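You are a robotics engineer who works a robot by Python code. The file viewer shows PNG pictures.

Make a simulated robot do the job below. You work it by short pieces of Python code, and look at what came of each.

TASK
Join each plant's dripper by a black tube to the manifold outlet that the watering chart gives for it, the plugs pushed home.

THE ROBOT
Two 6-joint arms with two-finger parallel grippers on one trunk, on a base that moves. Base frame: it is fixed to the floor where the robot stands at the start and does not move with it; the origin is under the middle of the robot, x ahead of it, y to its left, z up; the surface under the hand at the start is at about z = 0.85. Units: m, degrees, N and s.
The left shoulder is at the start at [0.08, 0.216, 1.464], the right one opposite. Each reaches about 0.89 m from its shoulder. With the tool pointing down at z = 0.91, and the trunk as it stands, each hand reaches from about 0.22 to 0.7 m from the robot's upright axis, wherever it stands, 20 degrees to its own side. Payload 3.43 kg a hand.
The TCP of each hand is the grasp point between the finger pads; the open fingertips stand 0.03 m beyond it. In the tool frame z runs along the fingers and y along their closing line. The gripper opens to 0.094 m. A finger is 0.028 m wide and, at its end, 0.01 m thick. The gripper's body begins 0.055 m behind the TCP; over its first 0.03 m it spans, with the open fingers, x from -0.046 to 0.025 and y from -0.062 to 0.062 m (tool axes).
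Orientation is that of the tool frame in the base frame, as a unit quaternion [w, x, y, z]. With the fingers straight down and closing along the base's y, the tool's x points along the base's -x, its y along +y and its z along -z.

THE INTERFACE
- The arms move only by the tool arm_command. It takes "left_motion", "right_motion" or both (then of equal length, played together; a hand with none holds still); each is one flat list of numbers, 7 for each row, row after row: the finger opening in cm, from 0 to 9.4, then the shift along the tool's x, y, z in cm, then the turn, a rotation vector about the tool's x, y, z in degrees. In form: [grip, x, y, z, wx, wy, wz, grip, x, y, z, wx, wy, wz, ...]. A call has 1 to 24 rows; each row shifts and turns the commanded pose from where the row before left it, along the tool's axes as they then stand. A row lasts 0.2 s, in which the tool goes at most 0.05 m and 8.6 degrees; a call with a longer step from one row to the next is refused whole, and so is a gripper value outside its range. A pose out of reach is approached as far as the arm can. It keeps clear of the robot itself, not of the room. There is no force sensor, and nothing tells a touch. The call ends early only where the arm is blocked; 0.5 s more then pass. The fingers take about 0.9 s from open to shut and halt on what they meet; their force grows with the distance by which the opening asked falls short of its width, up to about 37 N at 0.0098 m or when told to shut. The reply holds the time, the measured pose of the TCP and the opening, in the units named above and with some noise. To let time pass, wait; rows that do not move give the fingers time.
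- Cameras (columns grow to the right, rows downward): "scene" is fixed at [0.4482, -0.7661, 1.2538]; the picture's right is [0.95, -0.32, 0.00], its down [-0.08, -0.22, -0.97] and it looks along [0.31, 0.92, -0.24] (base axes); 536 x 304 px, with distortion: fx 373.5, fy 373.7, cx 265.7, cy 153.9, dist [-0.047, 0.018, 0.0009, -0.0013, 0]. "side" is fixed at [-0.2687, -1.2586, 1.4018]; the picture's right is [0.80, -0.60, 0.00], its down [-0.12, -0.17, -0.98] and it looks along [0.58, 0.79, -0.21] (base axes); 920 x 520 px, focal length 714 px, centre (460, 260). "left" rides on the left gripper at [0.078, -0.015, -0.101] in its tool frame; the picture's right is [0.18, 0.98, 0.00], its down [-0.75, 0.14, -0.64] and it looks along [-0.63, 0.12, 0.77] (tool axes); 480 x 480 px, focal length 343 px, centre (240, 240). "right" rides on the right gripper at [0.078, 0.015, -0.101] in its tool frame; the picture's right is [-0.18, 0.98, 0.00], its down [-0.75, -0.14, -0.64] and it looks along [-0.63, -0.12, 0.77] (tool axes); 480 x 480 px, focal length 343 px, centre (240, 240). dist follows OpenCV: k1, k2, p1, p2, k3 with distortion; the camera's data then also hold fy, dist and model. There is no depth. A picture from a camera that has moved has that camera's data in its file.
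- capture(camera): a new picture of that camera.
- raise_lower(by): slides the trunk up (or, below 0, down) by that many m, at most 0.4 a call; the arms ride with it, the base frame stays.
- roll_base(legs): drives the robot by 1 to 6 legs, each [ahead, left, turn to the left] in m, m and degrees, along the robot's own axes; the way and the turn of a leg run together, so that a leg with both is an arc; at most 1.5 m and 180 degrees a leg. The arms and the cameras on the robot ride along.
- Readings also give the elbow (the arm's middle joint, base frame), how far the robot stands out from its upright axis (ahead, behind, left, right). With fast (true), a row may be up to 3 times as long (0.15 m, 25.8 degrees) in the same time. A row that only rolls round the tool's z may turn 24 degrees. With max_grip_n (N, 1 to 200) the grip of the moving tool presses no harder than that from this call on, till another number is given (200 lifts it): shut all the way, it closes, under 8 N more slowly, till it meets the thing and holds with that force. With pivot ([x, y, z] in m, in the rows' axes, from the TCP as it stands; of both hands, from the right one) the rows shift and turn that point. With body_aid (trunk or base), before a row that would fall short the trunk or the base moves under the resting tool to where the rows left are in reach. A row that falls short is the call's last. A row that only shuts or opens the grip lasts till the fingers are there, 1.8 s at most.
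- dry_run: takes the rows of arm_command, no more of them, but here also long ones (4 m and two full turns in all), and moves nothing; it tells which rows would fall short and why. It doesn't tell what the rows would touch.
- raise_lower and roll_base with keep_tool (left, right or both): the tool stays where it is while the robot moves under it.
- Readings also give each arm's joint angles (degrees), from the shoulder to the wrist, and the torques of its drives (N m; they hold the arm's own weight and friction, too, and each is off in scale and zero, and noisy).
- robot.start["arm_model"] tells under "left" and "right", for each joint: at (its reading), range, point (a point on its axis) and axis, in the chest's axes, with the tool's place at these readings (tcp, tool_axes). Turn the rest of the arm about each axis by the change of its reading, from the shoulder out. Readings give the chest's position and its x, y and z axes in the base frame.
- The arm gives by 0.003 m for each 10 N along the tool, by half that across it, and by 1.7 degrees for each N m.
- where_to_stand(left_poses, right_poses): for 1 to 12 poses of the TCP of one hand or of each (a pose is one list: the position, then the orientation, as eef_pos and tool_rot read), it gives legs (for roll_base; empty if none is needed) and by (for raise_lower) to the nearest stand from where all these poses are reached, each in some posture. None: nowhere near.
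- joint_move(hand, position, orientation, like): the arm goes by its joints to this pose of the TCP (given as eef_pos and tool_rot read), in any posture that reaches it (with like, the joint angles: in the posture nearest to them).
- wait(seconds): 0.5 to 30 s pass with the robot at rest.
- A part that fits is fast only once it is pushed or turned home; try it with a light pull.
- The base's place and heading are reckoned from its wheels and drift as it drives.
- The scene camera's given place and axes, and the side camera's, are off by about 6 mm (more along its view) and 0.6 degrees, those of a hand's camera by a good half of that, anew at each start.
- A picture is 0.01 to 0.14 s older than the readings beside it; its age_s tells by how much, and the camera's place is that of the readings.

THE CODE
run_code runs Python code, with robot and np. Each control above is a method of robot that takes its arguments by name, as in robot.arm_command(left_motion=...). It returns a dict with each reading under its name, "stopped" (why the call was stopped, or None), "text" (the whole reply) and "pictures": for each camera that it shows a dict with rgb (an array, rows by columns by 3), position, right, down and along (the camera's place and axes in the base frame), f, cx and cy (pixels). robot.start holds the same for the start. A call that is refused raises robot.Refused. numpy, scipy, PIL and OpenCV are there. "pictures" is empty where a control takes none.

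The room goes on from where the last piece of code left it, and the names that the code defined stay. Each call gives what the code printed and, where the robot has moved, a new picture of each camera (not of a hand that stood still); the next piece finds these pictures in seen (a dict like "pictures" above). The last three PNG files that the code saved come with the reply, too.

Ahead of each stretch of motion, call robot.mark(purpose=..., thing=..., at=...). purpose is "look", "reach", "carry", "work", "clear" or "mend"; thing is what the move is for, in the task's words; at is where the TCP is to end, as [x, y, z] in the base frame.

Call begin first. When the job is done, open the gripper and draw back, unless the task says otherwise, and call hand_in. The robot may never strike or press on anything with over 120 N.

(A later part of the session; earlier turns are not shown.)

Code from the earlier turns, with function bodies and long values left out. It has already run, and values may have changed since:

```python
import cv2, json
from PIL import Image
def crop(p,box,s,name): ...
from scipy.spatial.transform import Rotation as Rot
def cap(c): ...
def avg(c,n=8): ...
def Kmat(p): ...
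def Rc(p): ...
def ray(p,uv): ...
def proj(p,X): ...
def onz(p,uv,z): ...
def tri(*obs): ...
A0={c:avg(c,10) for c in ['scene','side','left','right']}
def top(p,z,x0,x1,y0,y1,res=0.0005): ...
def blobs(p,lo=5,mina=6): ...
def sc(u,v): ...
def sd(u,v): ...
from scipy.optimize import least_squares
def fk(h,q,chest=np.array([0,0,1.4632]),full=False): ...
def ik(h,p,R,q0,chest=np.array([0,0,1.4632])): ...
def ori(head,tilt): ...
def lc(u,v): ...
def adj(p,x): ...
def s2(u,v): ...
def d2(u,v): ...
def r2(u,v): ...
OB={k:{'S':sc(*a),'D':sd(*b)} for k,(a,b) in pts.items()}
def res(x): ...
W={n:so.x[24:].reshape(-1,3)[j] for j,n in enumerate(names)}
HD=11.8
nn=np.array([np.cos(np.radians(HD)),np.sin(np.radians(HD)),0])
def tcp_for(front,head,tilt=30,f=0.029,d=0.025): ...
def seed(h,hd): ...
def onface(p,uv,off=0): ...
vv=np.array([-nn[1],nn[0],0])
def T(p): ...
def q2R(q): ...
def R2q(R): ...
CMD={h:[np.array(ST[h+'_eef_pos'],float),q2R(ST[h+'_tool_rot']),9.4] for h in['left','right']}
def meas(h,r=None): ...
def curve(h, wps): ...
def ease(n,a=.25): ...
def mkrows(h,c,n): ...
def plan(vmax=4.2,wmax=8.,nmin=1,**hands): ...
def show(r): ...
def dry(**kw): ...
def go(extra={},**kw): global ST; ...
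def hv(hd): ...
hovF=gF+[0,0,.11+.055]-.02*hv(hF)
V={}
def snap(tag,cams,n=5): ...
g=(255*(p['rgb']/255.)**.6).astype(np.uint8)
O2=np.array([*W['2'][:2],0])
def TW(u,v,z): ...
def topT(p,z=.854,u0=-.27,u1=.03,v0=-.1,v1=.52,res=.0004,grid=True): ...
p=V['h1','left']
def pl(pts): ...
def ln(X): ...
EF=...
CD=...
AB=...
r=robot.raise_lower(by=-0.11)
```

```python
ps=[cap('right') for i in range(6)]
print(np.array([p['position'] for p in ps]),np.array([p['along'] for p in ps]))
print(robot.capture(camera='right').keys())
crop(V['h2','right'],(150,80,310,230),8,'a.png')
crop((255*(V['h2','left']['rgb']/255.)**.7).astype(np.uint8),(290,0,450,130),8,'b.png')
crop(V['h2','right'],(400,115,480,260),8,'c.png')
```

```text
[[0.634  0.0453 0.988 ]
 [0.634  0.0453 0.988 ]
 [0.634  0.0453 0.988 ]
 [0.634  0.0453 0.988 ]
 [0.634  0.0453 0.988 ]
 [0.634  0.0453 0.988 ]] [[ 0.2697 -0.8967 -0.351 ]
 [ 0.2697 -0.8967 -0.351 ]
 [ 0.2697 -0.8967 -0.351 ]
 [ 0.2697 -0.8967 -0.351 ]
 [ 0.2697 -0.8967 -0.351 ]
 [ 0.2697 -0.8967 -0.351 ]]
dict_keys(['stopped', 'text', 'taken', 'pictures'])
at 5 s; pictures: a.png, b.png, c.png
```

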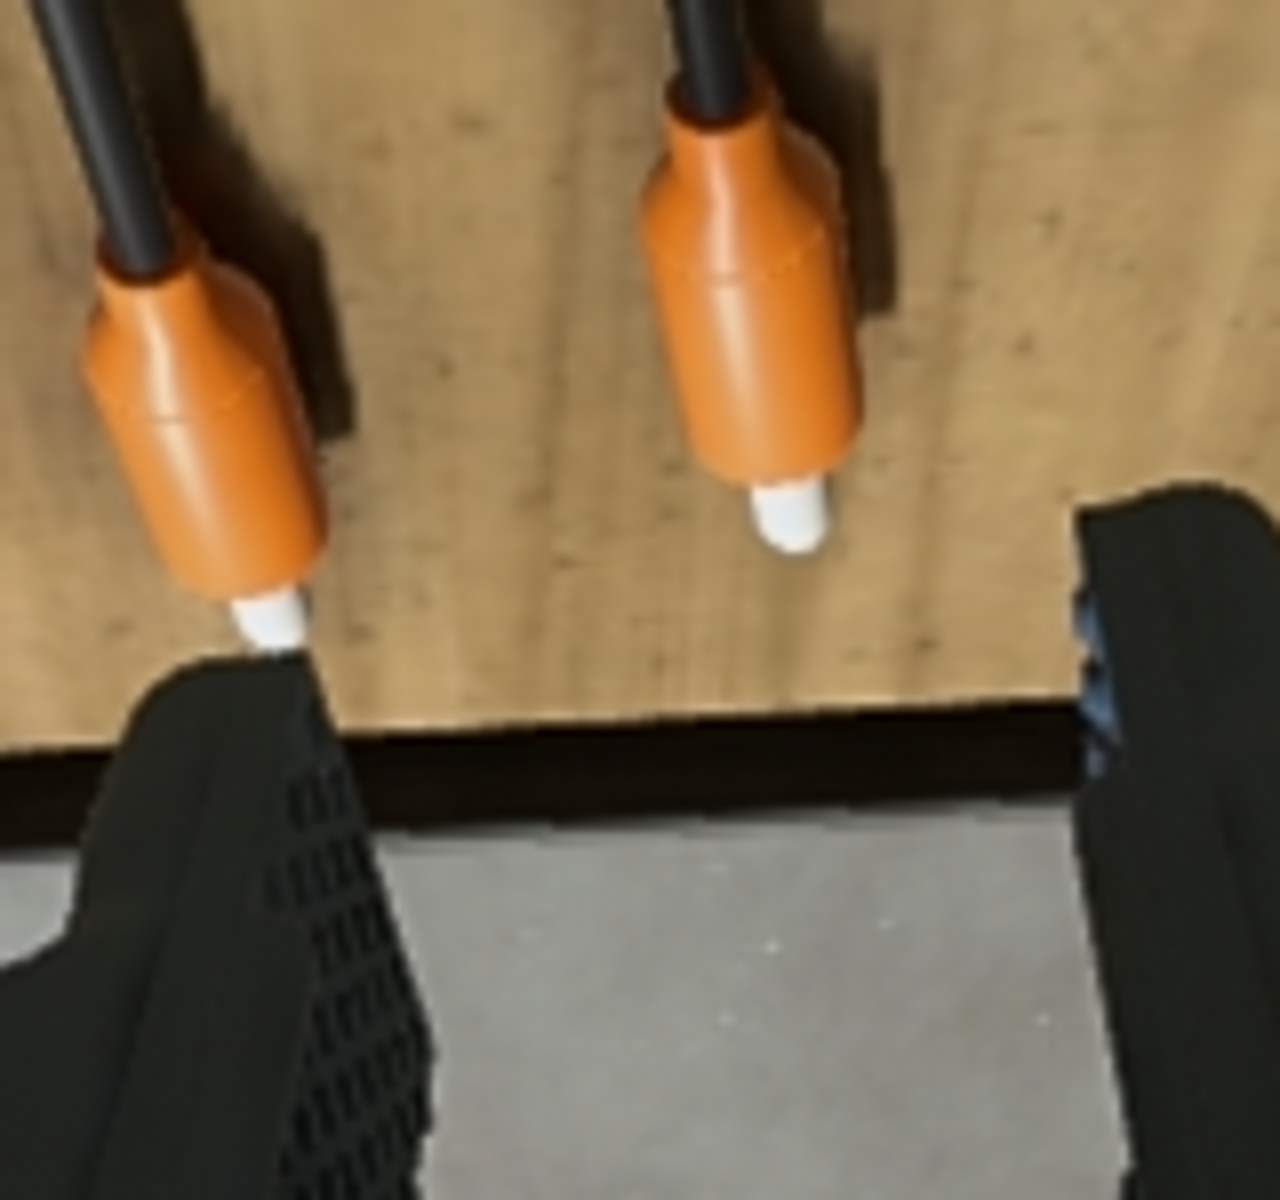

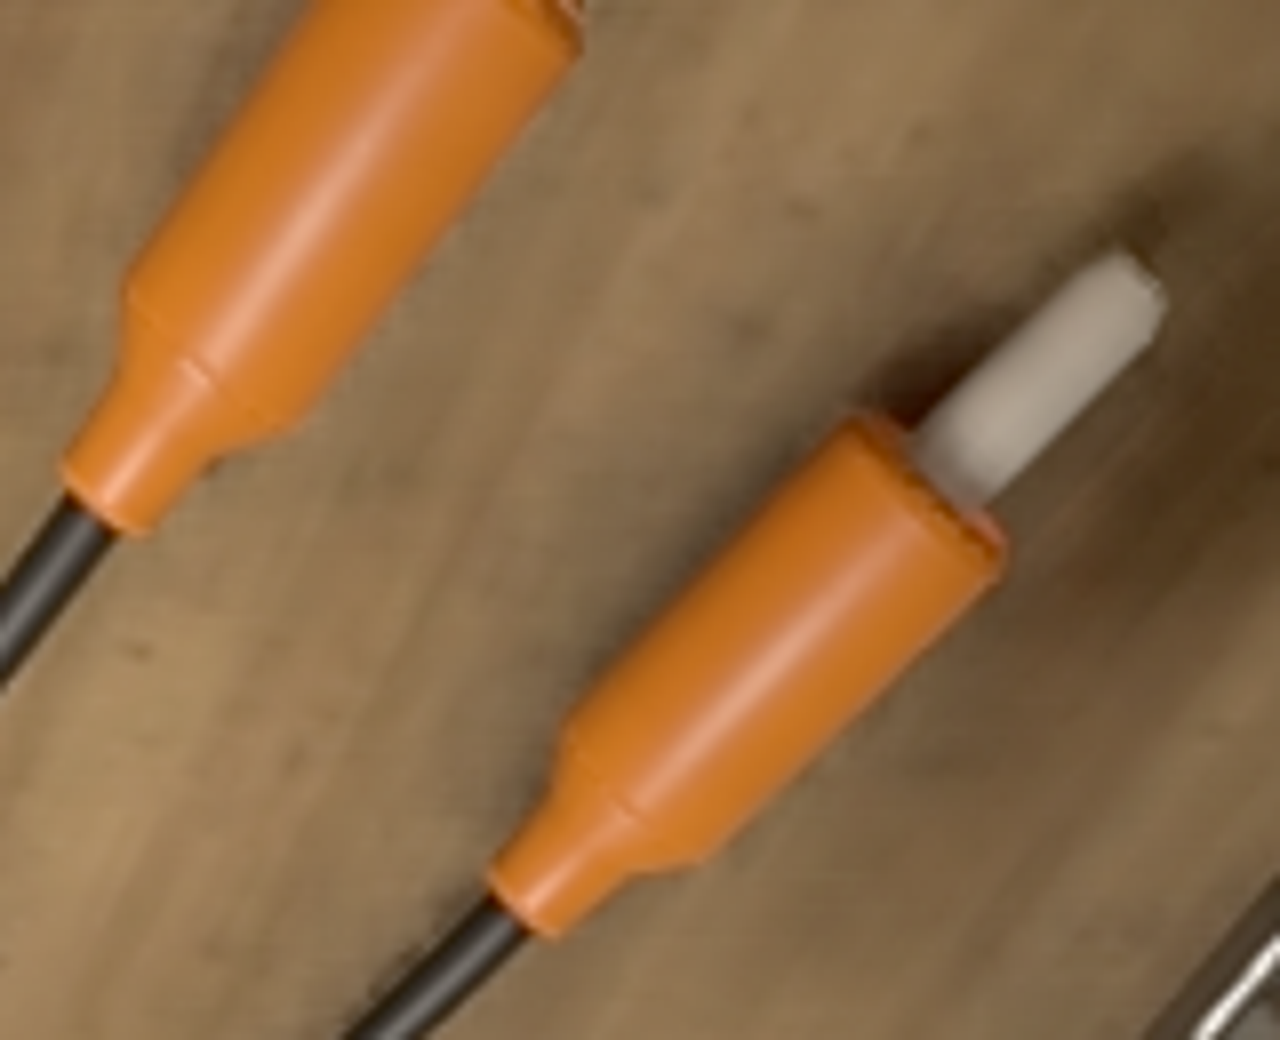

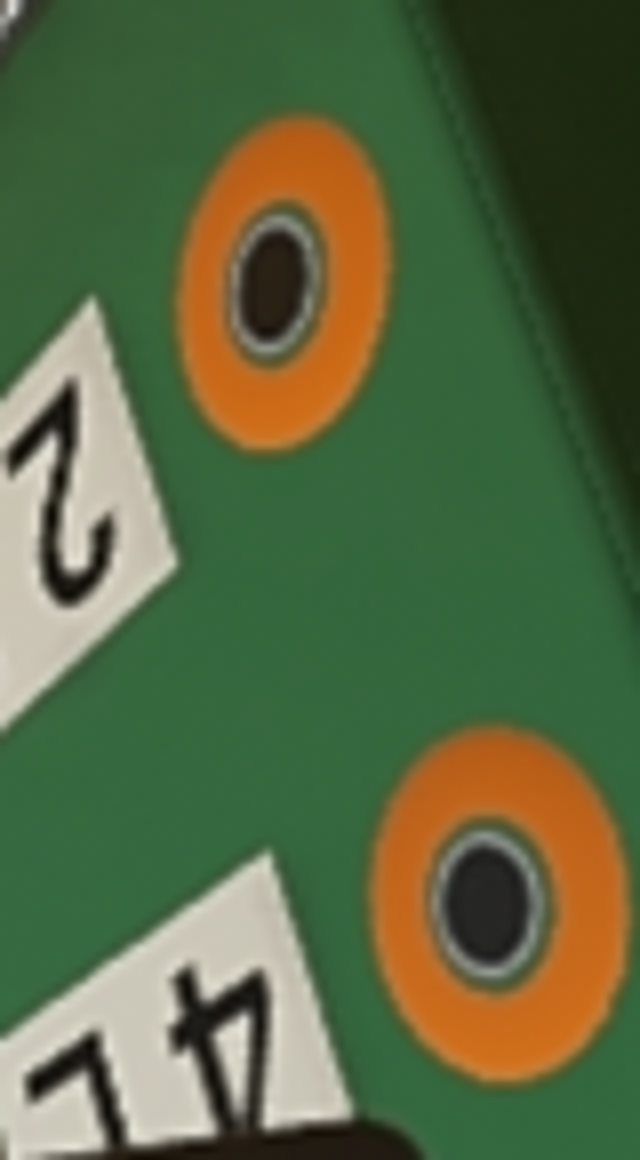

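```python
from scipy.ndimage import map_coordinates
for c in A0:
    V['h0',c]=A0[c]
    if c in('left','right'): A0[c]['tcp']=meas(c,robot.start);A0[c]['hand']=c
def adjc(p,x):
    R=Rc(p);q=dict(p);R2=Rot.from_rotvec(np.radians(x[:3])).as_matrix()@R
    q['right'],q['down'],q['along']=R2;q['position']=p['position']+R.T@x[3:6]*.001;return q
def rays(p,uv):
    uv=np.atleast_2d(uv);d=np.c_[(uv[:,0]-p['cx'])/p['f'],(uv[:,1]-p['cy'])/p['f'],np.ones(len(uv))]@Rc(p)
    return d/np.linalg.norm(d,axis=1,keepdims=True)
def pj(p,X):
    if 'dist' in p: return proj(p,X)
    c=(np.atleast_2d(X)-p['position'])@Rc(p).T;return c[:,:2]/c[:,2:]*p['f']+[p['cx'],p['cy']]
PX=0.5  # principal point given in corner coordinates -> pixel index offset
def samp(p,uv):
    return np.stack([map_coordinates(p['rgb'][...,k].astype(float),[uv[...,1]-PX,uv[...,0]-PX],order=1,mode='nearest') for k in range(3)],-1)
def edge(p,uv,nr,w=3.,mind=18):
    ts=np.linspace(-w,w,int(w*8)+1);c=samp(p,uv[:,None]+ts[None,:,None]*nr[:,None])
    ci,co=c[:,:3].mean(1),c[:,-3:].mean(1);dc=co-ci;n2=(dc**2).sum(1)
    a=np.clip(((c-ci[:,None])*dc[:,None]).sum(2)/(n2[:,None]+1e-6),0,1)
    t=w-a.mean(1)*(2*w+.25)+.125
    e=uv+t[:,None]*nr;ok=(np.sqrt(n2)>mind)&(uv.min(1)>w+1)&(uv.max(1)<479-w)
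    return e,ok,ci,co
def isor(c): return (c[:,1]<.72*c[:,0])&(c[:,2]<.5*c[:,0])&(c[:,0]>55)
def ring3(c,hd,r,n=48):
    a=np.arange(n)*2*np.pi/n;return c+r*(np.cos(a)[:,None]*hv(hd+90)+np.sin(a)[:,None]*np.array([0,0,1.]))
def ring_pts(p,c0,r,hd=11.8,box=10):
    # finds the ring's outer edge near the predicted place; returns pixel points
    uv=pj(p,ring3(c0,hd,r));ui=pj(p,ring3(c0,hd,r*.72));uo=pj(p,ring3(c0,hd,r*1.25));uh=pj(p,ring3(c0,hd,r*.2))
    def sc_(u): c=samp(p,u);return (c[...,0]-c[...,1])/(c.sum(-1)+30)
    sh=np.array([(a,b) for a in np.arange(-box,box+1) for b in np.arange(-box,box+1)],float)
    s=sc_(ui[None]+sh[:,None]).mean(1)-.6*sc_(uo[None]+sh[:,None]).mean(1)-.4*sc_(uh[None]+sh[:,None]).mean(1)
    uv=uv+sh[s.argmax()]
    for w in(3,2.5):
        tg=np.roll(uv,-1,0)-np.roll(uv,1,0);nr=np.c_[tg[:,1],-tg[:,0]];nr/=np.linalg.norm(nr,axis=1,keepdims=True)
        nr*=np.sign(((uv-uv.mean(0))*nr).sum())
        e,ok,ci,co=edge(p,uv,nr,w);ok&=isor(ci)&~isor(co)&(co.sum(1)>90)
        if ok.sum()>8:
            t=((e-uv)*nr).sum(1);A=np.c_[nr,np.ones(len(nr))][ok];z=np.linalg.lstsq(np.r_[A,np.eye(3)*.3],np.r_[t[ok],0,0,0],rcond=None)[0]
            uv=uv+z[:2]+z[2]*nr
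    return e[ok]
def ring_res(p,e,c,hd,r):
    d=rays(p,e);n=hv(hd);t=((c-p['position'])@n)/(d@n);X=p['position']+d*t[:,None]
    Y=c+(X-c)/np.linalg.norm(X-c,axis=1,keepdims=True)*r
    tg=np.cross(n,Y-c);m=np.cross(Y-p['position'],tg);m/=np.linalg.norm(m,axis=1,keepdims=True)
    return (d*m).sum(1)*p['f']
# plug profile, s from the shoulder (front of the orange body), mm
PROF=dict(R=7.6,Lb=26.,Ln=37.,rn=3.6,Lc=29.5,rc=4.6,Lp=14.,rp=3.)
def circles(P): return [(-P['Ln'],P['rn']),(-P['Lc'],P['rc']),(-P['Lb'],P['R']),(-1.,P['R']),(0,P['R']-.8),(0.01,P['rp']),(P['Lp']-1.2,P['rp']),(P['Lp'],P['rp']-.9)]
def axis(hd,pit): return hv(hd)*np.cos(np.radians(pit))+[0,0,np.sin(np.radians(pit))]
def basis(a):
    e1=np.cross([0,0,1.],a);e1/=np.linalg.norm(e1);return e1,np.cross(a,e1)
def plug_polys(p,c,a,P,n=64):
    e1,e2=basis(a);an=np.arange(n)*2*np.pi/n;cs=circles(P)
    rings=[pj(p,c+a*s*.001+r*.001*(np.cos(an)[:,None]*e1+np.sin(an)[:,None]*e2)) for s,r in cs]
    return [cv2.convexHull(np.vstack([rings[i],rings[i+1]]).astype(np.float32))[:,0] for i in range(len(cs)-1)]
def plug_sd(p,e,c,a,P):
    out=[]
    for h in plug_polys(p,c,a,P):
        h=h.astype(float);t=np.roll(h,-1,0)-h;l=np.linalg.norm(t,axis=1);k=l>1e-5;h,t=h[k],t[k]/l[k,None];nr=np.c_[t[:,1],-t[:,0]]
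        nr*=np.sign(((h-h.mean(0))*nr).sum());out.append((e@nr.T-(h*nr).sum(1)).max(1))
    return np.array(out)
def plug_pts(p,c,a,P,w=3.,dark=60):
    polys=plug_polys(p,c,a,P);uv=[];nr=[];part=[]
    for i,h in enumerate(polys):
        h=h.astype(float);h=np.vstack([h,h[:1]]);s=np.r_[0,np.cumsum(np.linalg.norm(np.diff(h,axis=0),axis=1))];ss=np.arange(0,s[-1],1.5)
        f=lambda x:np.c_[np.interp(x%s[-1],s,h[:,0]),np.interp(x%s[-1],s,h[:,1])]
        u=f(ss);t=f(ss+.5)-f(ss-.5);n_=np.c_[t[:,1],-t[:,0]];n_/=np.linalg.norm(n_,axis=1,keepdims=True);n_*=np.sign(((u-u.mean(0))*n_).sum())
        sdv=plug_sd(p,u,c,a,P);k=np.delete(sdv,i,0).min(0)>.02;k&=np.delete(plug_sd(p,u+n_*w,c,a,P),i,0).min(0)>1
        uv.append(u[k]);nr.append(n_[k]);part+=[i]*k.sum()
    uv,nr,part=np.vstack(uv),np.vstack(nr),np.array(part)
    e,ok,ci,co=edge(p,uv,nr,w)
    wh=(ci[:,2]>.6*ci[:,0])&(ci.sum(1)>150)
    ok&=np.where(part>=5,wh,isor(ci))&(co.sum(1)>dark)
    return e[ok]
def overlay(p,items,box,s,name=None,gam=.75):
    im=(255*(p['rgb']/255.)**gam).astype(np.uint8);im=np.array(Image.fromarray(im).crop(box).resize((int((box[2]-box[0])*s),int((box[3]-box[1])*s)),Image.BICUBIC))
    for uv,col,line in items:
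        q=np.round((np.atleast_2d(uv)-box[:2])*s).astype(np.int32)
        if line: cv2.polylines(im,[q],True,col,1)
        else:
            for z in q: cv2.circle(im,tuple(int(t) for t in z),2,col,-1)
    if name: Image.fromarray(im).save(name)
    return im
RING={}
for key,ns in [(('h1','right'),['2','4','8','mist']),(('h2','right'),['2','4']),(('h1','left'),['fuch']),(('h0','left'),['cam'])]:
    for n in ns:
        e=ring_pts(V[key],W[n],.0115 if n in('2','4','8','mist') else .0115,box=16);RING[key,n]=e
        s=least_squares(lambda x:ring_res(V[key],e,W[n]+x[0]*vv*.001+[0,0,x[1]*.001],HD,x[2]*.001),[0,0,11.5]);print(key,n,len(e),s.x.round(2),np.std(s.fun).round(2))
ims=[overlay(V[k],[(RING[k,n],(0,0,255),0)],tuple(np.r_[RING[k,n].mean(0)-30,RING[k,n].mean(0)+30].astype(int)),5) for k,n in RING]
Image.fromarray(np.vstack([np.hstack([i[:295,:295] for i in ims[:4]]),np.hstack([i[:295,:295] for i in ims[4:]])])).save('a.png')
```

```text
('h1', 'right') 2 24 [-0.31  2.84 10.62] 0.04
('h1', 'right') 4 43 [-0.79  1.84 10.34] 0.04
('h1', 'right') 8 46 [-0.68  0.61 10.33] 0.05
('h1', 'right') mist 48 [-0.82 -0.44 10.29] 0.05
('h2', 'right') 2 48 [-0.46  0.25 10.28] 0.05
('h2', 'right') 4 37 [-0.37 -1.1  10.33] 0.04
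('h1', 'left') fuch 48 [ -8902.27 -19807.76  21729.31] 3.56
('h0', 'left') cam 43 [ 0.59  2.28 10.11] 0.44
at 5 s; pictures: a.png
```

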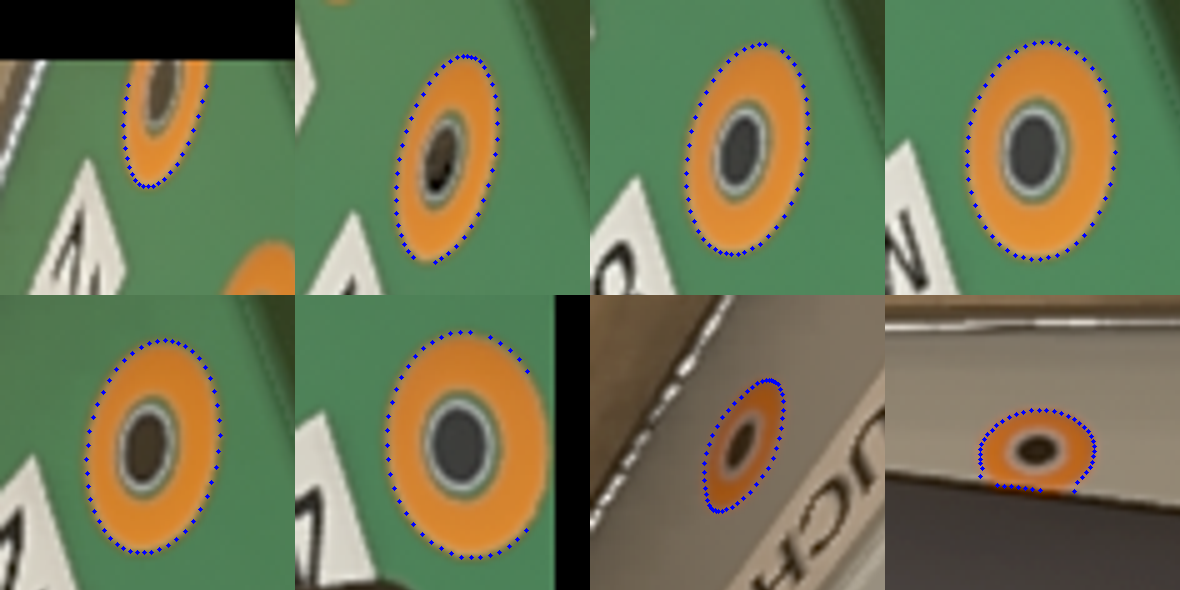

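```python
RING[('h0','left'),'cam']=RING[('h0','left'),'cam'][RING[('h0','left'),'cam'][:,1]<287]
def plug_from(p,back,tip,z=.858):
    b,t=onz(p,back,z),onz(p,tip,z);hd=np.degrees(np.arctan2(*(t-b)[[1,0]]));return np.r_[b+(t-b)*37/51,hd,0]
def fit_plug(p,x,P=None,it=(5,4,3,2.5),dark=60):
    P=P or PROF
    for w in it:
        e=plug_pts(p,x[:3],axis(*x[3:]),P,w,dark)
        s=least_squares(lambda y:plug_sd(p,e,x[:3]+[y[0]*.001,y[1]*.001,0],axis(x[3]+y[2],x[4]),P).min(0),np.zeros(3),loss='soft_l1',f_scale=.4,diff_step=None,x_scale=1,jac=lambda y:jac(lambda y:plug_sd(p,e,x[:3]+[y[0]*.001,y[1]*.001,0],axis(x[3]+y[2],x[4]),P).min(0),y))
        x=x+[s.x[0]*.001,s.x[1]*.001,0,s.x[2],0]
    return x,e
def jac(f,y,h=.02):
    f0=f(y);return np.stack([(f(y+h*np.eye(len(y))[i])-f0)/h for i in range(len(y))],1)
init={(('h0','left'),'A'):((307/3,179/3),(518/3,94/3)),(('h0','left'),'B'):((383/3,403/3),(565/3,330/3)),
(('h2','left'),'D'):((290+522/8,905/8),(290+1140/8,278/8)),(('h2','right'),'F'):((150+718/8,80+85/8),(150+793/8,80+525/8)),(('h2','right'),'E'):((150+145/8,80+240/8),(150+277/8,80+635/8)),
(('h0','right'),'E'):((180+533/4,60+783/4),(180+352/4,60+843/4))}
PL={};PE={};ims=[]
for (k,n),(b,t) in init.items():
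    x=plug_from(V[k],np.array(b),np.array(t));x,e=fit_plug(V[k],x);PL[n]=x;PE[k,n]=e;print(k,n,x.round(4),len(e))
    c=pj(V[k],x[:3]-.012*axis(*x[3:]))[0].astype(int)
    ims.append(overlay(V[k],[(h,(0,255,0),1) for h in plug_polys(V[k],x[:3],axis(*x[3:]),PROF)]+[(e,(0,0,255),0)],tuple(np.r_[c-50,c+50]),5))
Image.fromarray(np.vstack([np.hstack(ims[:3]),np.hstack(ims[3:])])).save('a.png')
```

```text
('h0', 'left') A [  0.5102   0.2932   0.858  119.3784   0.    ] 96
('h0', 'left') B [  0.5564   0.3093   0.858  121.4147   0.    ] 80
('h2', 'left') D [ 0.6655  0.276   0.858  85.9456  0.    ] 137
('h2', 'right') F [  0.6932  -0.1129   0.858  -69.4717   0.    ] 27
('h2', 'right') E [  0.6546  -0.1298   0.858  -75.8637   0.    ] 28
('h0', 'right') E [  0.6492  -0.1316   0.858  -82.8851   0.    ] 43
at 5 s; pictures: a.png
```

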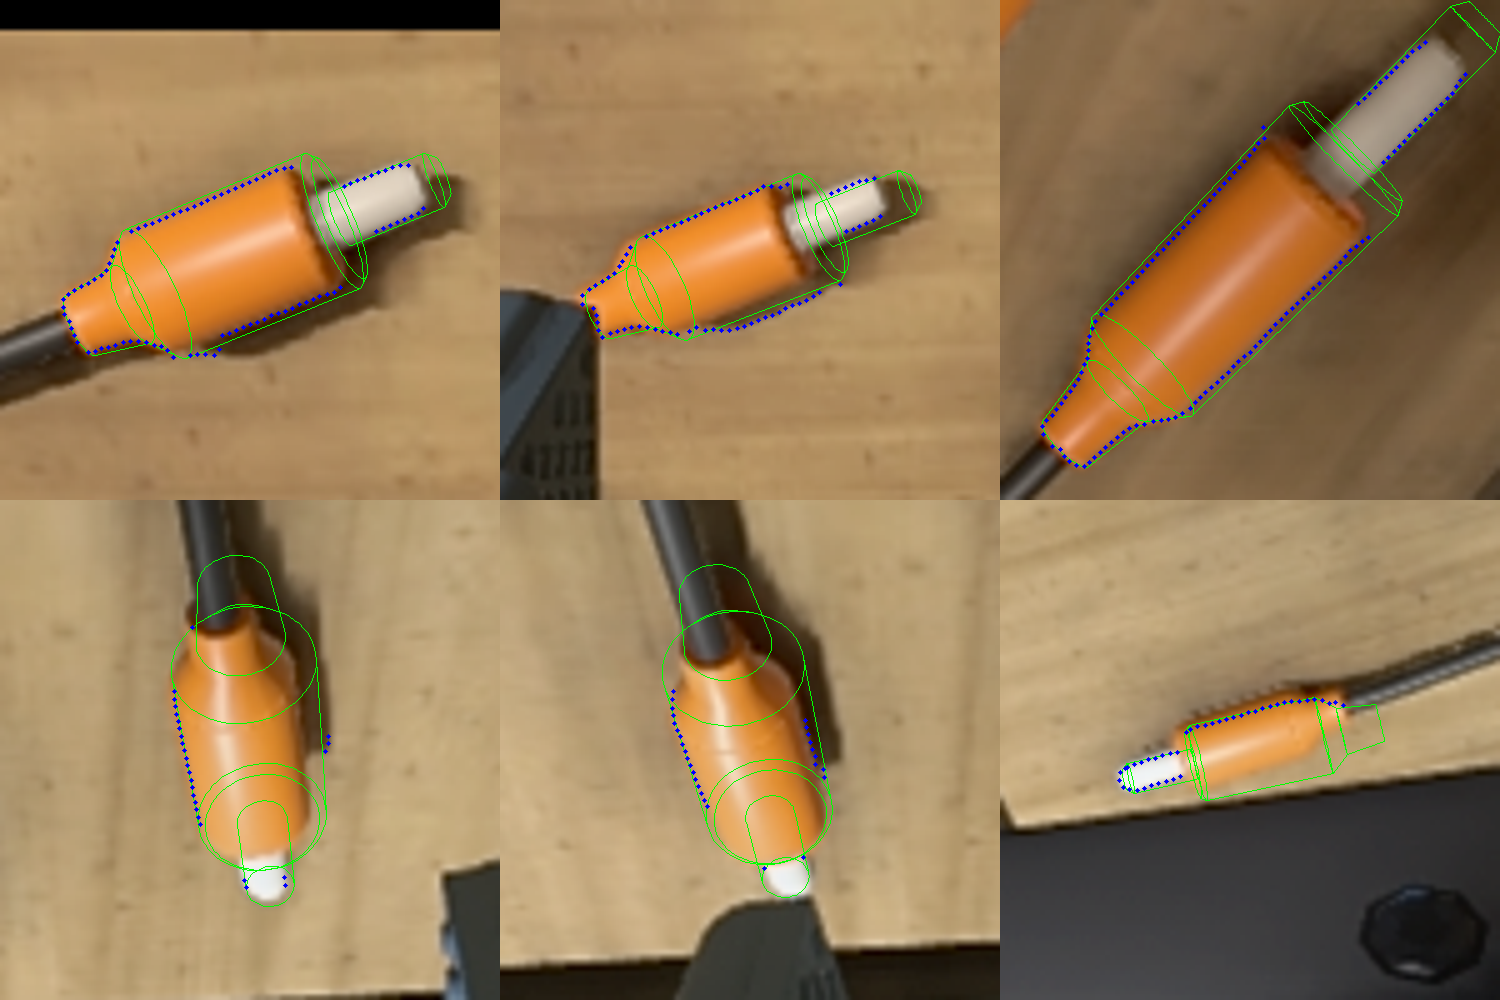

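```python
def edge2(p,uv,nr,feat,w):
    ts=np.linspace(-w,w,int(w*8)+1);c=samp(p,uv[:,None]+ts[None,:,None]*nr[:,None])
    F=np.where(feat[:,None],c[...,2],c[...,0]-c[...,1]*.75-c[...,2]*.25)
    g=-(F[:,6:]-F[:,:-6]);tg=ts[3:-3];i=g.argmax(1);gm=g.max(1)
    wt=np.clip(g-.5*gm[:,None],0,None)*(abs(np.arange(g.shape[1])[None]-i[:,None])<=6);t=(wt*tg).sum(1)/(wt.sum(1)+1e-9)
    e=uv+t[:,None]*nr;ci=samp(p,e-1.8*nr);co=samp(p,e+1.8*nr)
    ok=(gm>12)&(i>0)&(i<g.shape[1]-1)&(uv.min(1)>w+1)&(uv.max(1)<479-w)
    return e,ok,ci,co
def plug_pts(p,c,a,P,w=3.,dark=60):
    polys=plug_polys(p,c,a,P);uv=[];nr=[];part=[]
    for i,h in enumerate(polys):
        h=h.astype(float);h=np.vstack([h,h[:1]]);s=np.r_[0,np.cumsum(np.linalg.norm(np.diff(h,axis=0),axis=1))];ss=np.arange(0,s[-1],1.2)
        f=lambda x:np.c_[np.interp(x%s[-1],s,h[:,0]),np.interp(x%s[-1],s,h[:,1])]
        uv.append(f(ss));t=f(ss+.5)-f(ss-.5);n_=np.c_[t[:,1],-t[:,0]];n_/=np.linalg.norm(n_,axis=1,keepdims=True);n_*=np.sign(((uv[-1]-uv[-1].mean(0))*n_).sum());nr.append(n_);part+=[i]*len(ss)
    uv,nr,part=np.vstack(uv),np.vstack(nr),np.array(part)
    k=(plug_sd(p,uv,c,a,P).min(0)>-.05)&(plug_sd(p,uv+2.5*nr,c,a,P).min(0)>1.5);uv,nr,part=uv[k],nr[k],part[k]
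    e,ok,ci,co=edge2(p,uv,nr,part>=5,w)
    wh=(ci[:,2]>.62*ci[:,0])&(ci.sum(1)>150)
    fing=(co[:,2]>.8*co[:,0])&(co.sum(1)<230)
    ok&=np.where(part>=5,wh,isor(ci))&~fing
    return e[ok]
PROF=dict(R=6.75,Lb=23.,Ln=33.5,rn=3.3,Lc=26.5,rc=4.,Lp=13.,rp=2.6)
def plug_from(p,back,tip,z=.857):
    b,t=onz(p,back,z),onz(p,tip,z);hd=np.degrees(np.arctan2(*(t-b)[[1,0]]));return np.r_[b+(t-b)*33.5/46.5,hd,0]
PV={}
for (k,n),(b,t) in init.items():
    PV[k,n],PE[k,n]=fit_plug(V[k],plug_from(V[k],np.array(b),np.array(t)),it=(4,3,3))
ks=[(('h0','left'),'A'),(('h2','left'),'D')];pk=list(PROF)
for it in range(3):
    def f(y):
        P=dict(zip(pk,y[:8]));r=[]
        for j,kn in enumerate(ks):
            z=y[8+4*j:12+4*j];x=PV[kn]+[z[0]*.001,z[1]*.001,z[3]*.001,z[2],0];r+=list(plug_sd(V[kn[0]],PE[kn],x[:3],axis(*x[3:]),P).min(0))+[z[3]*3]
        return np.array(r)
    s=least_squares(f,np.r_[[PROF[k] for k in pk],np.zeros(8)],jac=lambda y:jac(f,y),loss='soft_l1',f_scale=.3)
    PROF=dict(zip(pk,s.x[:8]))
    for j,kn in enumerate(ks):
        z=s.x[8+4*j:12+4*j];PV[kn]=PV[kn]+[z[0]*.001,z[1]*.001,0,z[2],0];PE[kn]=plug_pts(V[kn[0]],PV[kn][:3],axis(*PV[kn][3:]),PROF)
    print({k:round(v,2) for k,v in PROF.items()},np.std(s.fun),s.x[8:].round(2))
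def pview(p,x,e=None,P=None,h=50,s=5):
    c=pj(p,x[:3]-.010*axis(*x[3:]))[0].astype(int)
    return overlay(p,[(q,(0,255,0),1) for q in plug_polys(p,x[:3],axis(*x[3:]),P or PROF)]+([(e,(0,0,255),0)] if e is not None and len(e) else []),tuple(np.r_[c-h,c+h]),s)
ims=[]
for (k,n) in init:
    PV[k,n],PE[k,n]=fit_plug(V[k],PV[k,n],it=(3,3));print(k,n,PV[k,n].round(4),len(PE[k,n]));ims.append(pview(V[k],PV[k,n],PE[k,n]))
Image.fromarray(np.vstack([np.hstack(ims[:3]),np.hstack(ims[3:])])).save('a.png')
```

```text
{'R': np.float64(6.67), 'Lb': np.float64(23.93), 'Ln': np.float64(34.22), 'rn': np.float64(3.25), 'Lc': np.float64(27.97), 'rc': np.float64(3.89), 'Lp': np.float64(13.55), 'rp': np.float64(2.89)} 0.27114121050874285 [-0.34  0.62 -0.02 -0.03  0.    0.08 -0.06  0.04]
{'R': np.float64(6.68), 'Lb': np.float64(24.06), 'Ln': np.float64(34.37), 'rn': np.float64(3.26), 'Lc': np.float64(28.25), 'rc': np.float64(3.87), 'Lp': np.float64(13.64), 'rp': np.float64(2.88)} 0.2495728320648773 [-0.15  0.29 -0.01  0.03  0.04  0.04  0.   -0.03]
{'R': np.float64(6.68), 'Lb': np.float64(24.08), 'Ln': np.float64(34.37), 'rn': np.float64(3.26), 'Lc': np.float64(28.22), 'rc': np.float64(3.88), 'Lp': np.float64(13.65), 'rp': np.float64(2.88)} 0.22901561763584408 [-0.    0.   -0.01  0.03 -0.    0.01  0.02 -0.03]
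('h0', 'left') A [  0.5117   0.2903   0.857  119.1422   0.    ] 155
('h0', 'left') B [  0.5582   0.3049   0.857  122.0276   0.    ] 127
('h2', 'left') D [ 0.6658  0.2726  0.857  85.6679  0.    ] 220
('h2', 'right') F [  0.6925  -0.114    0.857  -68.1772   0.    ] 161
('h2', 'right') E [  0.6551  -0.1333   0.857  -73.7311   0.    ] 148
('h0', 'right') E [  0.6492  -0.1329   0.857  -74.6508   0.    ] 95
at 5 s; pictures: a.png
```

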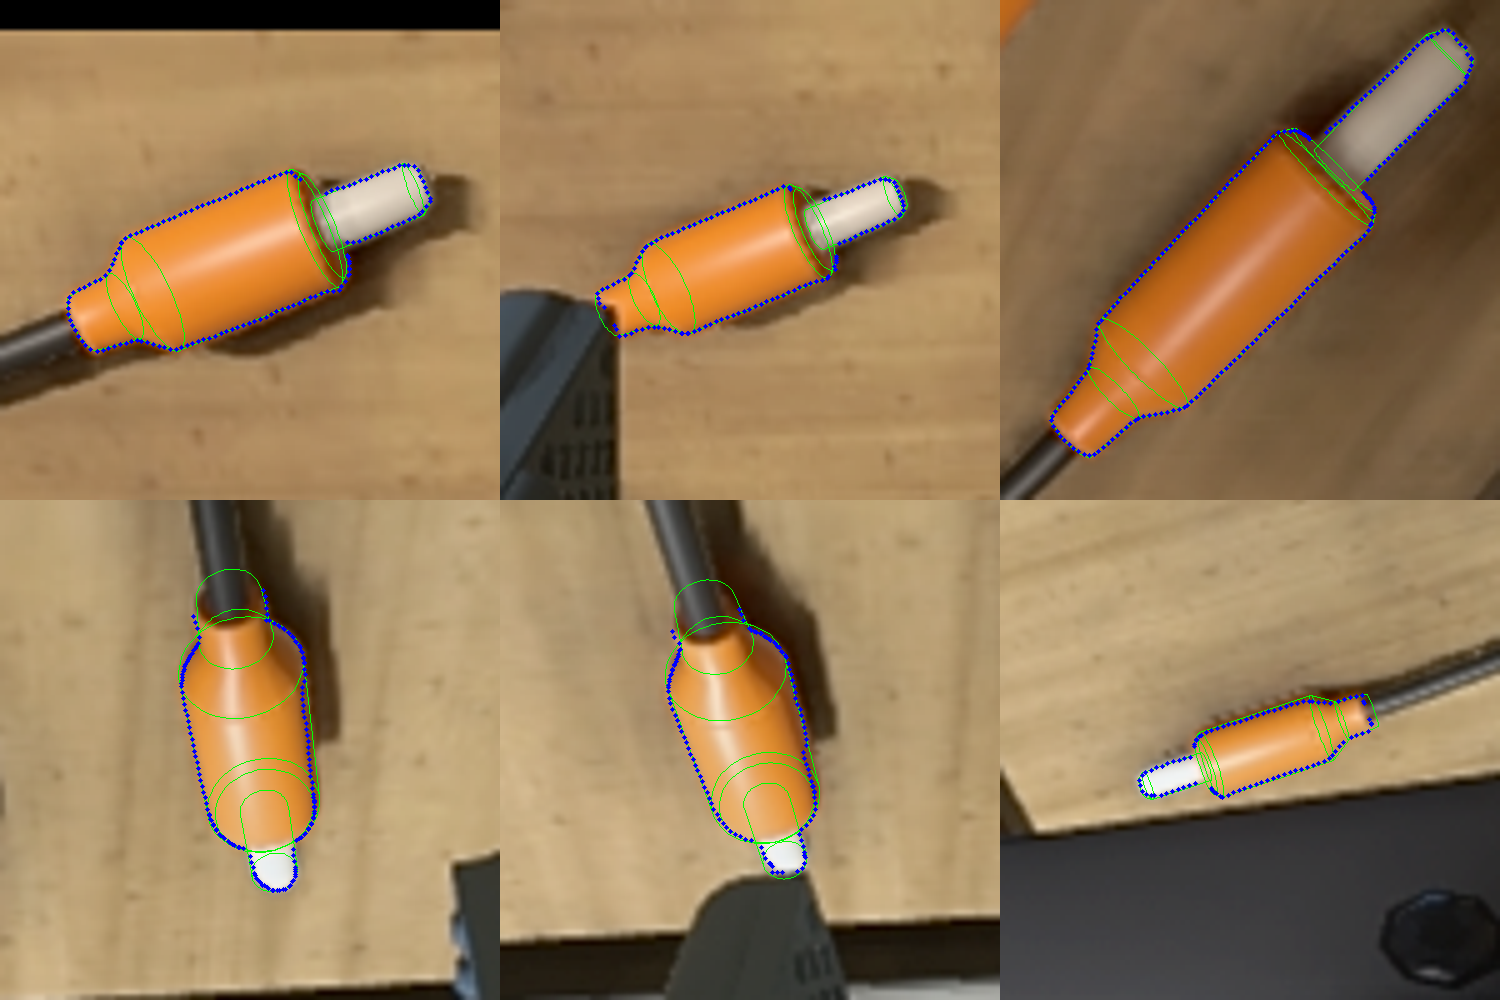

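```python
def tips(p,op,w=.014,z=.03):
    t,R=p['tcp'];return [pj(p,t+np.array([[w,s*op/2,z-.02],[w,s*op/2,z],[-w,s*op/2,z],[-w,s*op/2,z-.02]])@R.T) for s in(-1,1)]
a=overlay(V['h0','right'],[(q,(0,255,0),1) for q in tips(V['h0','right'],.094)],(90,110,390,250),5,gam=.6)
b=overlay(V['h0','left'],[(q,(0,255,0),1) for q in tips(V['h0','left'],.094)],(90,110,390,250),5,gam=.6)
Image.fromarray(np.vstack([a,b])).save('a.png')
for k in [('h0','right'),('h1','right'),('h2','right'),('h0','left'),('h1','left'),('h2','left')]:
    p=V[k];t,R=p['tcp'];print(k,(R.T@(p['position']-t)).round(4),(R.T@p['along']).round(4),(R.T@p['right']).round(4))
print(tips(V['h2','right'],.04))
```

```text
('h0', 'right') [ 0.0759  0.0135 -0.1003] [-0.6293 -0.1179  0.7682] [-0.1823  0.9833  0.0016]
('h1', 'right') [ 0.0764  0.0145 -0.1019] [-0.6295 -0.1175  0.7681] [-1.844e-01  9.828e-01 -7.000e-04]
('h2', 'right') [ 0.0757  0.0134 -0.1017] [-0.63   -0.1201  0.7673] [-0.1837  0.983   0.0029]
('h0', 'left') [ 0.0779 -0.0161 -0.101 ] [-0.6312  0.1186  0.7665] [ 1.836e-01  9.830e-01 -9.000e-04]
('h1', 'left') [ 0.0767 -0.0142 -0.1022] [-0.6304  0.12    0.7669] [ 0.1841  0.9829 -0.0025]
('h2', 'left') [ 0.0764 -0.0143 -0.1016] [-0.6295  0.1213  0.7675] [ 0.1852  0.9827 -0.0034]
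[array([[183.5769013 , 185.60121014],
       [189.73251927, 160.85599177],
       [206.13140258, 214.30771537],
       [202.43858713, 241.67592408]]), array([[290.24285147, 168.08931236],
       [284.84992154, 144.42086261],
       [291.05022562, 201.35893823],
       [296.44317617, 228.2518866 ]])]
at 5 s; pictures: a.png
```

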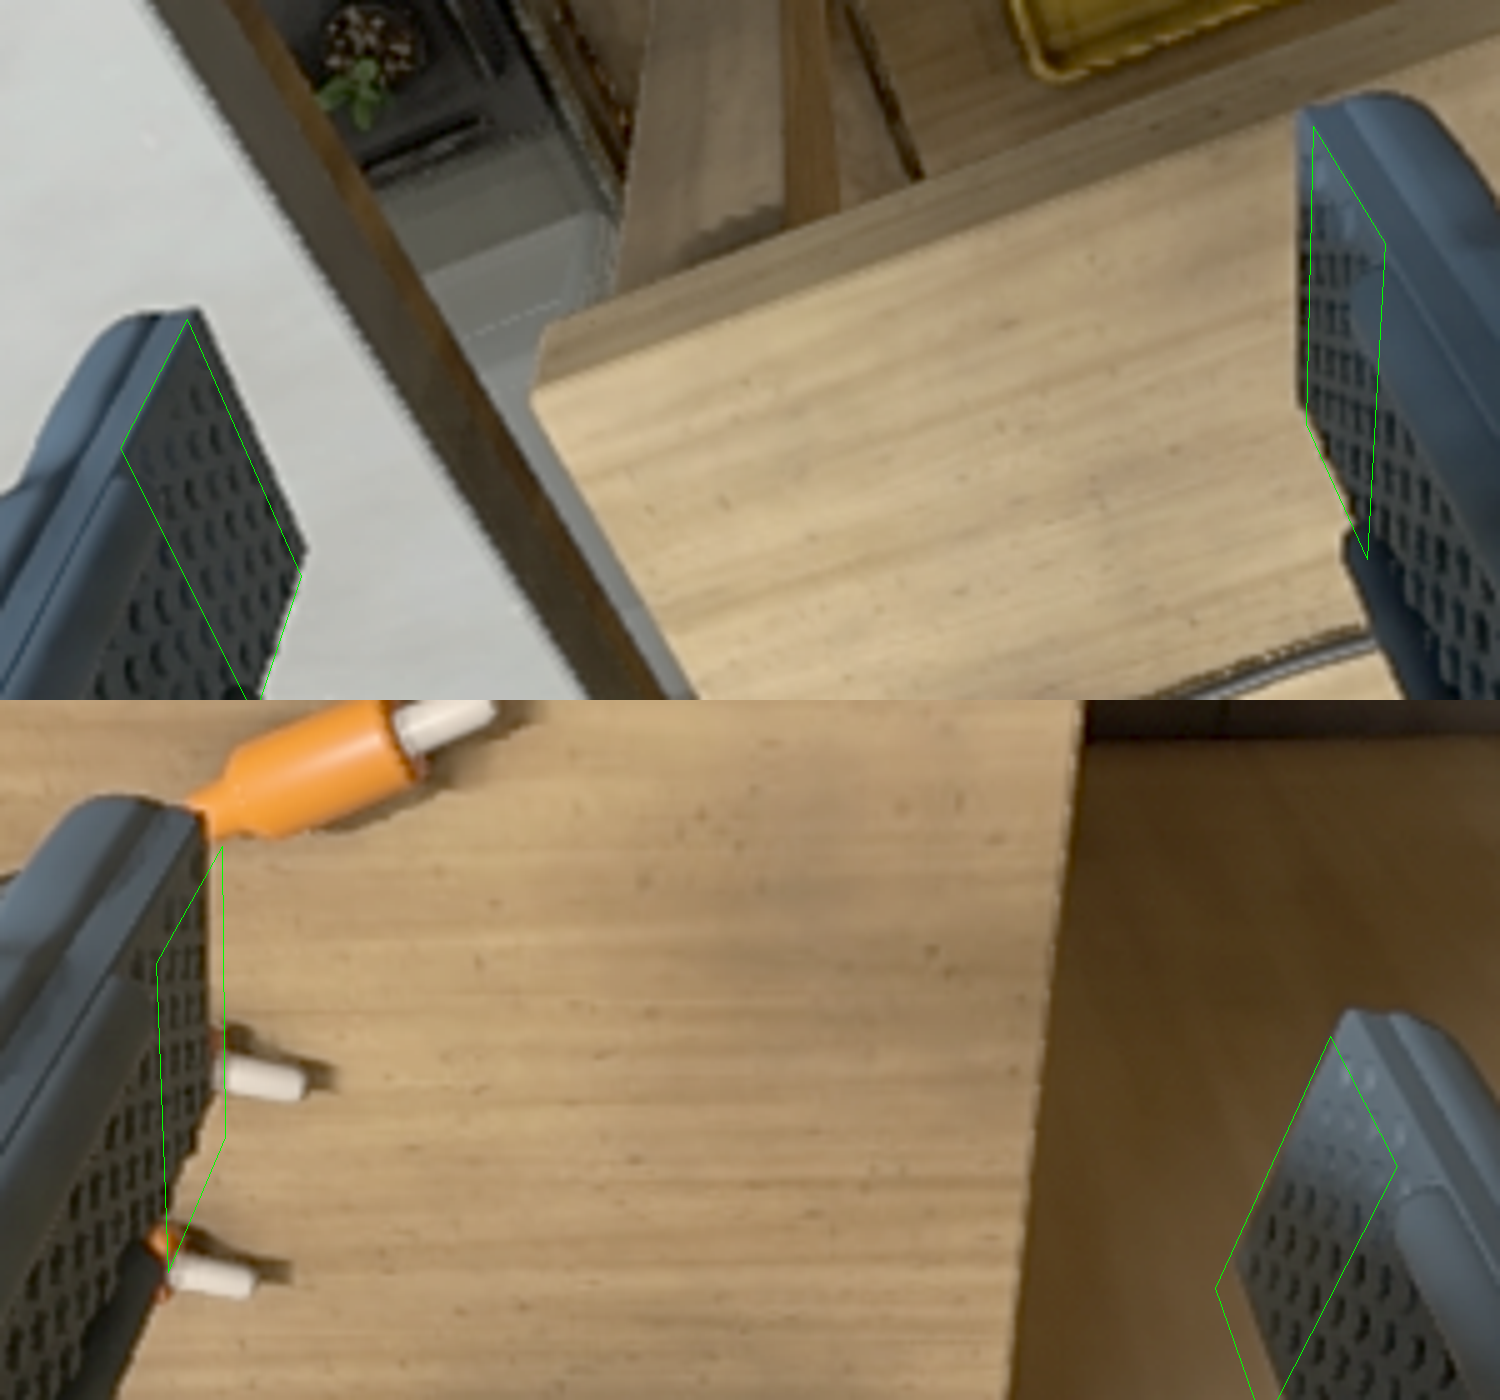

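```python
def mount(h):
    s=1 if h=='right' else -1
    al=np.array([-.6309,-.1186*s,.7667]);rt=np.array([-.1838*s,.983,0]);al/=np.linalg.norm(al);rt-=al*(rt@al);rt/=np.linalg.norm(rt)
    return np.array([.078,.015*s,-.101]),np.array([rt,np.cross(al,rt),al])
def toolof(p):
    o,M=mount(p['hand']);R=Rc(p).T@M;return p['position']-R@o,R
for k in [('h0','right'),('h1','right'),('h2','right'),('h0','left'),('h1','left'),('h2','left')]:
    t,R=toolof(V[k]);print(k,t.round(4),((t-V[k]['tcp'][0])*1000).round(1),np.degrees(Rot.from_matrix(R@V[k]['tcp'][1].T).as_rotvec()).round(2))
FT=[(('h0','right'),.094,[(1,-1,129.6,171.4),(-1,-1,151.2,220.4),(1,1,349.4,131.2),(-1,1,349.4,191)]),
    (('h2','right'),.040,[(1,-1,188.4,161.3),(-1,-1,204.1,211.2),(1,1,284.4,143.75)]),
    (('h0','left'),.094,[(1,-1,131.4,132.4),(-1,-1,132,192),(1,1,359.4,172),(-1,1,337.4,223)])]
# more plug outlines
for k,n,b,t in [(('h2','left'),'C',(290+105/8,497/8),None),(('h1','right'),'F',None,None),(('h1','right'),'E',None,None),(('h1','left'),'D',None,None)]:
    x0={'C':np.r_[onz(V['h2','left'],(290+105/8,497/8),.857)+.0344*hv(88),88,0],'F':PV[('h2','right'),'F'],'E':PV[('h2','right'),'E'],'D':PV[('h2','left'),'D']}[n]
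    PV[k,n],PE[k,n]=fit_plug(V[k],x0,it=(7,5,4,3,3));print(k,n,PV[k,n].round(4),len(PE[k,n]))
Image.fromarray(np.hstack([pview(V[k],PV[k,n],PE[k,n],h=40,s=4) for k,n in list(PV)[-4:]])).save('a.png')
PT={}  # point observations
for n,o in OB.items():
    for c,uv in o.items():
        if c in 'SD': PT[('h0',{'S':'scene','D':'side'}[c]),n]=uv
PT[('h0','left'),'tipC']=np.array([453/3,560/3]);PT[('h0','left'),'tipD']=np.array([423/3,680/3])
PT[('h1','left'),'gard']=np.array([888/3,703/3])
PT[('h1','left'),'tipE']=np.array([485/3,830/3]);PT[('h1','left'),'tipF']=np.array([571/3,836/3])
SK=['2','4','8','mist','gard','fuch','cam'];PN='ABCDEF'
X={'cam_'+c:np.zeros(6) for c in['scene','side','left','right']}
X.update({'s_'+n:W[n]*1000 for n in SK});X.update({'p_'+n:np.r_[x[:3]*1000,x[3:]] for (k,n),x in PV.items()})
X.update(hd=np.array([11.8]),rr=np.array([10.3]),zp=np.array([857.]),ft=np.array([14.,30,0]),sc=np.array([1.]))
def cam(k,X_=None):
    X_=X_ or X;p=V[k] if isinstance(k,tuple) else k;c=k[1] if isinstance(k,tuple) else p['hand']
    q=adjc(p,X_['cam_'+c])
    if isinstance(k,tuple) and ('v',k) in X_: q=adjc(q,X_['v',k])
    return q
def prof(X_): return {k:v*X_['sc'][0] for k,v in PROF.items()}
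def ba_res(Z,rep=False):
    r={};C={}
    def cm(k):
        if k not in C: C[k]=cam(k,Z)
        return C[k]
    for c in['scene','side','left','right']:
        s=1 if c[0]=='s' else .55;r['pr',c]=Z['cam_'+c]/(s*np.array([.45,.45,.45,4,4,6]))
    for k in Z:
        if k[0]=='v': r[k]=Z[k]/np.array([.04,.04,.04,.25,.25,.25])
    for (k,n),e in RING.items(): r['ring',k,n]=ring_res(cm(k),e,Z['s_'+n]*.001,Z['hd'][0],Z['rr'][0]*.001)/.15/np.sqrt(len(e)/6)
    P=prof(Z)
    for (k,n),e in PE.items():
        x=Z['p_'+n];r['plug',k,n]=plug_sd(cm(k),e,x[:3]*.001,axis(*x[3:]),P).min(0)/.4/np.sqrt(len(e)/8)
    for (k,n),uv in PT.items():
        if n in SK: Y=Z['s_'+n]*.001
        elif n[:3]=='tab': continue
        else: x=Z['p_'+n[-1]];Y=(x[:3]+axis(*x[3:])*(P['Lp'] if n[:3]=='tip' else -P['Ln']))*.001
        r['pt',k,n]=(pj(cm(k),Y)[0]-uv)/(.4 if n in SK else 1.)
    for k,op,l in FT:
        t,R=toolof(V[k]);f=Z['ft']*.001
        r['ft',k]=(pj(cm(k),t+np.array([[a*f[0],b*(op/2+f[2]),f[1]] for a,b,_,_ in l])@R.T)-np.array(l)[:,2:]).ravel()/.8
    r['ftp']=(Z['ft']-[14,30,0])/.5
    r['pl']=np.array([[(Z['p_'+n][2]-Z['zp'][0])/.4,Z['p_'+n][4]/1.] for n in PN]).ravel();r['zp']=(Z['zp']-857)/2
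    h=hv(Z['hd'][0])
    r['man']=np.r_[np.array([(Z['s_'+n][:2]-Z['s_2'][:2])/.2 for n in['4','8','mist']]).ravel(),np.diff([Z['s_'+n][2] for n in SK[:4]],2)/.2]
    r['row']=np.r_[[(Z['s_'+n]-Z['s_gard'])@h/1. for n in['2','fuch','cam']],[(Z['s_'+n][2]-Z['s_gard'][2])/.3 for n in['fuch','cam']]]
    r['hd']=(Z['hd']-11.8)/.5
    if rep:
        for k,v in r.items():
            if np.linalg.norm(v)>2.5: print('  big',k,round(np.linalg.norm(v),1))
    return np.concatenate(list(r.values()))
def solve(free=None,iters=5):
    global X
    for k,n in list(RING)+list(PE): X.setdefault(('v',k),np.zeros(6))
    ks=[k for k in X if free is None or free(k)];ix=np.cumsum([0]+[len(X[k]) for k in ks])
    def un(y): Z=dict(X);Z.update({k:y[ix[i]:ix[i+1]] for i,k in enumerate(ks)});return Z
    y=np.concatenate([X[k] for k in ks]);f=lambda y:ba_res(un(y))
    for it in range(iters):
        r=f(y);J=jac(f,y,.002);w=1/np.sqrt(np.sqrt(1+(r/1.5)**2));d=np.linalg.solve((J*w[:,None]).T@(J*w[:,None])+1e-4*np.eye(len(y)),-(J*w[:,None]).T@(r*w));y=y+d
    X=un(y);print('cost',(ba_res(X,True)**2).sum(),'last step',abs(d).max())
    sdv=un(np.sqrt(np.diag(np.linalg.inv(J.T@J+1e-4*np.eye(len(y))))))
    for k in ks:
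        if k[0]!='v': print(k,X[k].round(2),sdv[k].round(2))
import time;t0=time.time();np.set_printoptions(suppress=True,linewidth=160);solve(iters=4);print(time.time()-t0)
```

```text
('h0', 'right') [ 0.4851 -0.1438  0.9993] [ 1.9 -1.4 -0.9] [-0.04  0.14  0.11]
('h1', 'right') [ 0.6676 -0.0685  1.048 ] [-0.  -0.9  1.3] [ 0.13 -0.03  0.03]
('h2', 'right') [ 0.6683 -0.0685  0.9392] [-1.  -2.1  1.6] [ 0.01  0.15 -0.04]
('h0', 'left') [0.5391 0.3517 0.9999] [ 0.1 -1.1  0. ] [ 0.02 -0.02 -0.03]
('h1', 'left') [0.6062 0.2136 1.0619] [ 1.2 -0.7  1.4] [ 0.07 -0.09  0.01]
('h2', 'left') [0.6061 0.2136 0.9522] [ 1.5 -1.   0.7] [ 0.13 -0.11  0.09]
('h2', 'left') C [ 0.6228  0.2803  0.857  87.3487  0.    ] 138
('h1', 'right') F [  0.6926  -0.115    0.857  -67.4876   0.    ] 68
('h1', 'right') E [  0.6548  -0.1341   0.857  -72.4402   0.    ] 90
('h1', 'left') D [ 0.6658  0.2721  0.857  86.0641  0.    ] 83
  big ('ring', ('h1', 'left'), 'fuch') 71.3
  big ('ring', ('h0', 'left'), 'cam') 4.4
  big ('plug', ('h2', 'right'), 'F') 3.4
  big ('plug', ('h2', 'right'), 'E') 3.5
  big ('plug', ('h1', 'right'), 'E') 2.6
  big ('pt', ('h0', 'scene'), 'fuch') 3.3
  big ('pt', ('h0', 'side'), 'fuch') 3.1
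  big row 5.0
cost 5260.9665521439165 last step 0.3892131255037346
cam_scene [-0.28  0.11  0.    1.09  0.87 -5.29] [0.16 0.15 0.23 2.44 2.62 3.34]
cam_side [ 0.05 -0.42 -0.18  1.1   0.85 -1.18] [0.12 0.11 0.16 3.42 3.56 4.01]
cam_left [ 0.07  0.06 -0.06 -1.3   1.79  1.28] [0.12 0.12 0.11 0.51 0.54 0.64]
cam_right [ 0.12  0.17 -0.12 -0.42  3.33 -3.98] [0.09 0.13 0.08 0.44 0.48 0.71]
s_2 [776.98 -70.03 896.34] [0.42 0.75 0.58]
s_4 [777.02 -70.04 939.99] [0.42 0.75 0.54]
s_8 [776.98 -69.99 983.66] [0.43 0.75 0.52]
s_mist [ 776.97  -70.04 1027.35] [0.45 0.76 0.53]
s_gard [750.03  66.   891.08] [0.62 0.87 0.82]
s_fuch [715.4  211.33 891.12] [0.58 0.54 0.84]
s_cam [690.89 359.33 890.95] [0.78 0.37 0.85]
p_A [514.12 289.74 858.75 119.03  -0.22] [0.38 0.38 0.72 0.39 0.9 ]
p_B [560.54 304.05 858.64 122.12   0.65] [0.43 0.37 0.73 0.53 0.91]
p_D [665.23 269.6  858.67  85.95   0.24] [0.54 0.47 0.71 0.61 0.92]
p_F [ 691.83 -115.58  858.84  -68.25    0.22] [0.31 0.7  0.64 0.36 0.66]
p_E [ 653.49 -134.84  858.81  -73.73   -1.06] [0.26 0.54 0.57 0.37 0.53]
p_C [622.41 277.39 858.67  87.39  -0.11] [0.48 0.46 0.72 0.59 0.96]
hd [11.56] [0.15]
rr [10.63] [0.03]
zp [858.72] [0.61]
ft [13.95 30.1   1.  ] [0.13 0.46 0.19]
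sc [0.99] [0.]
12.065606594085693
at 5 s; pictures: a.png
```

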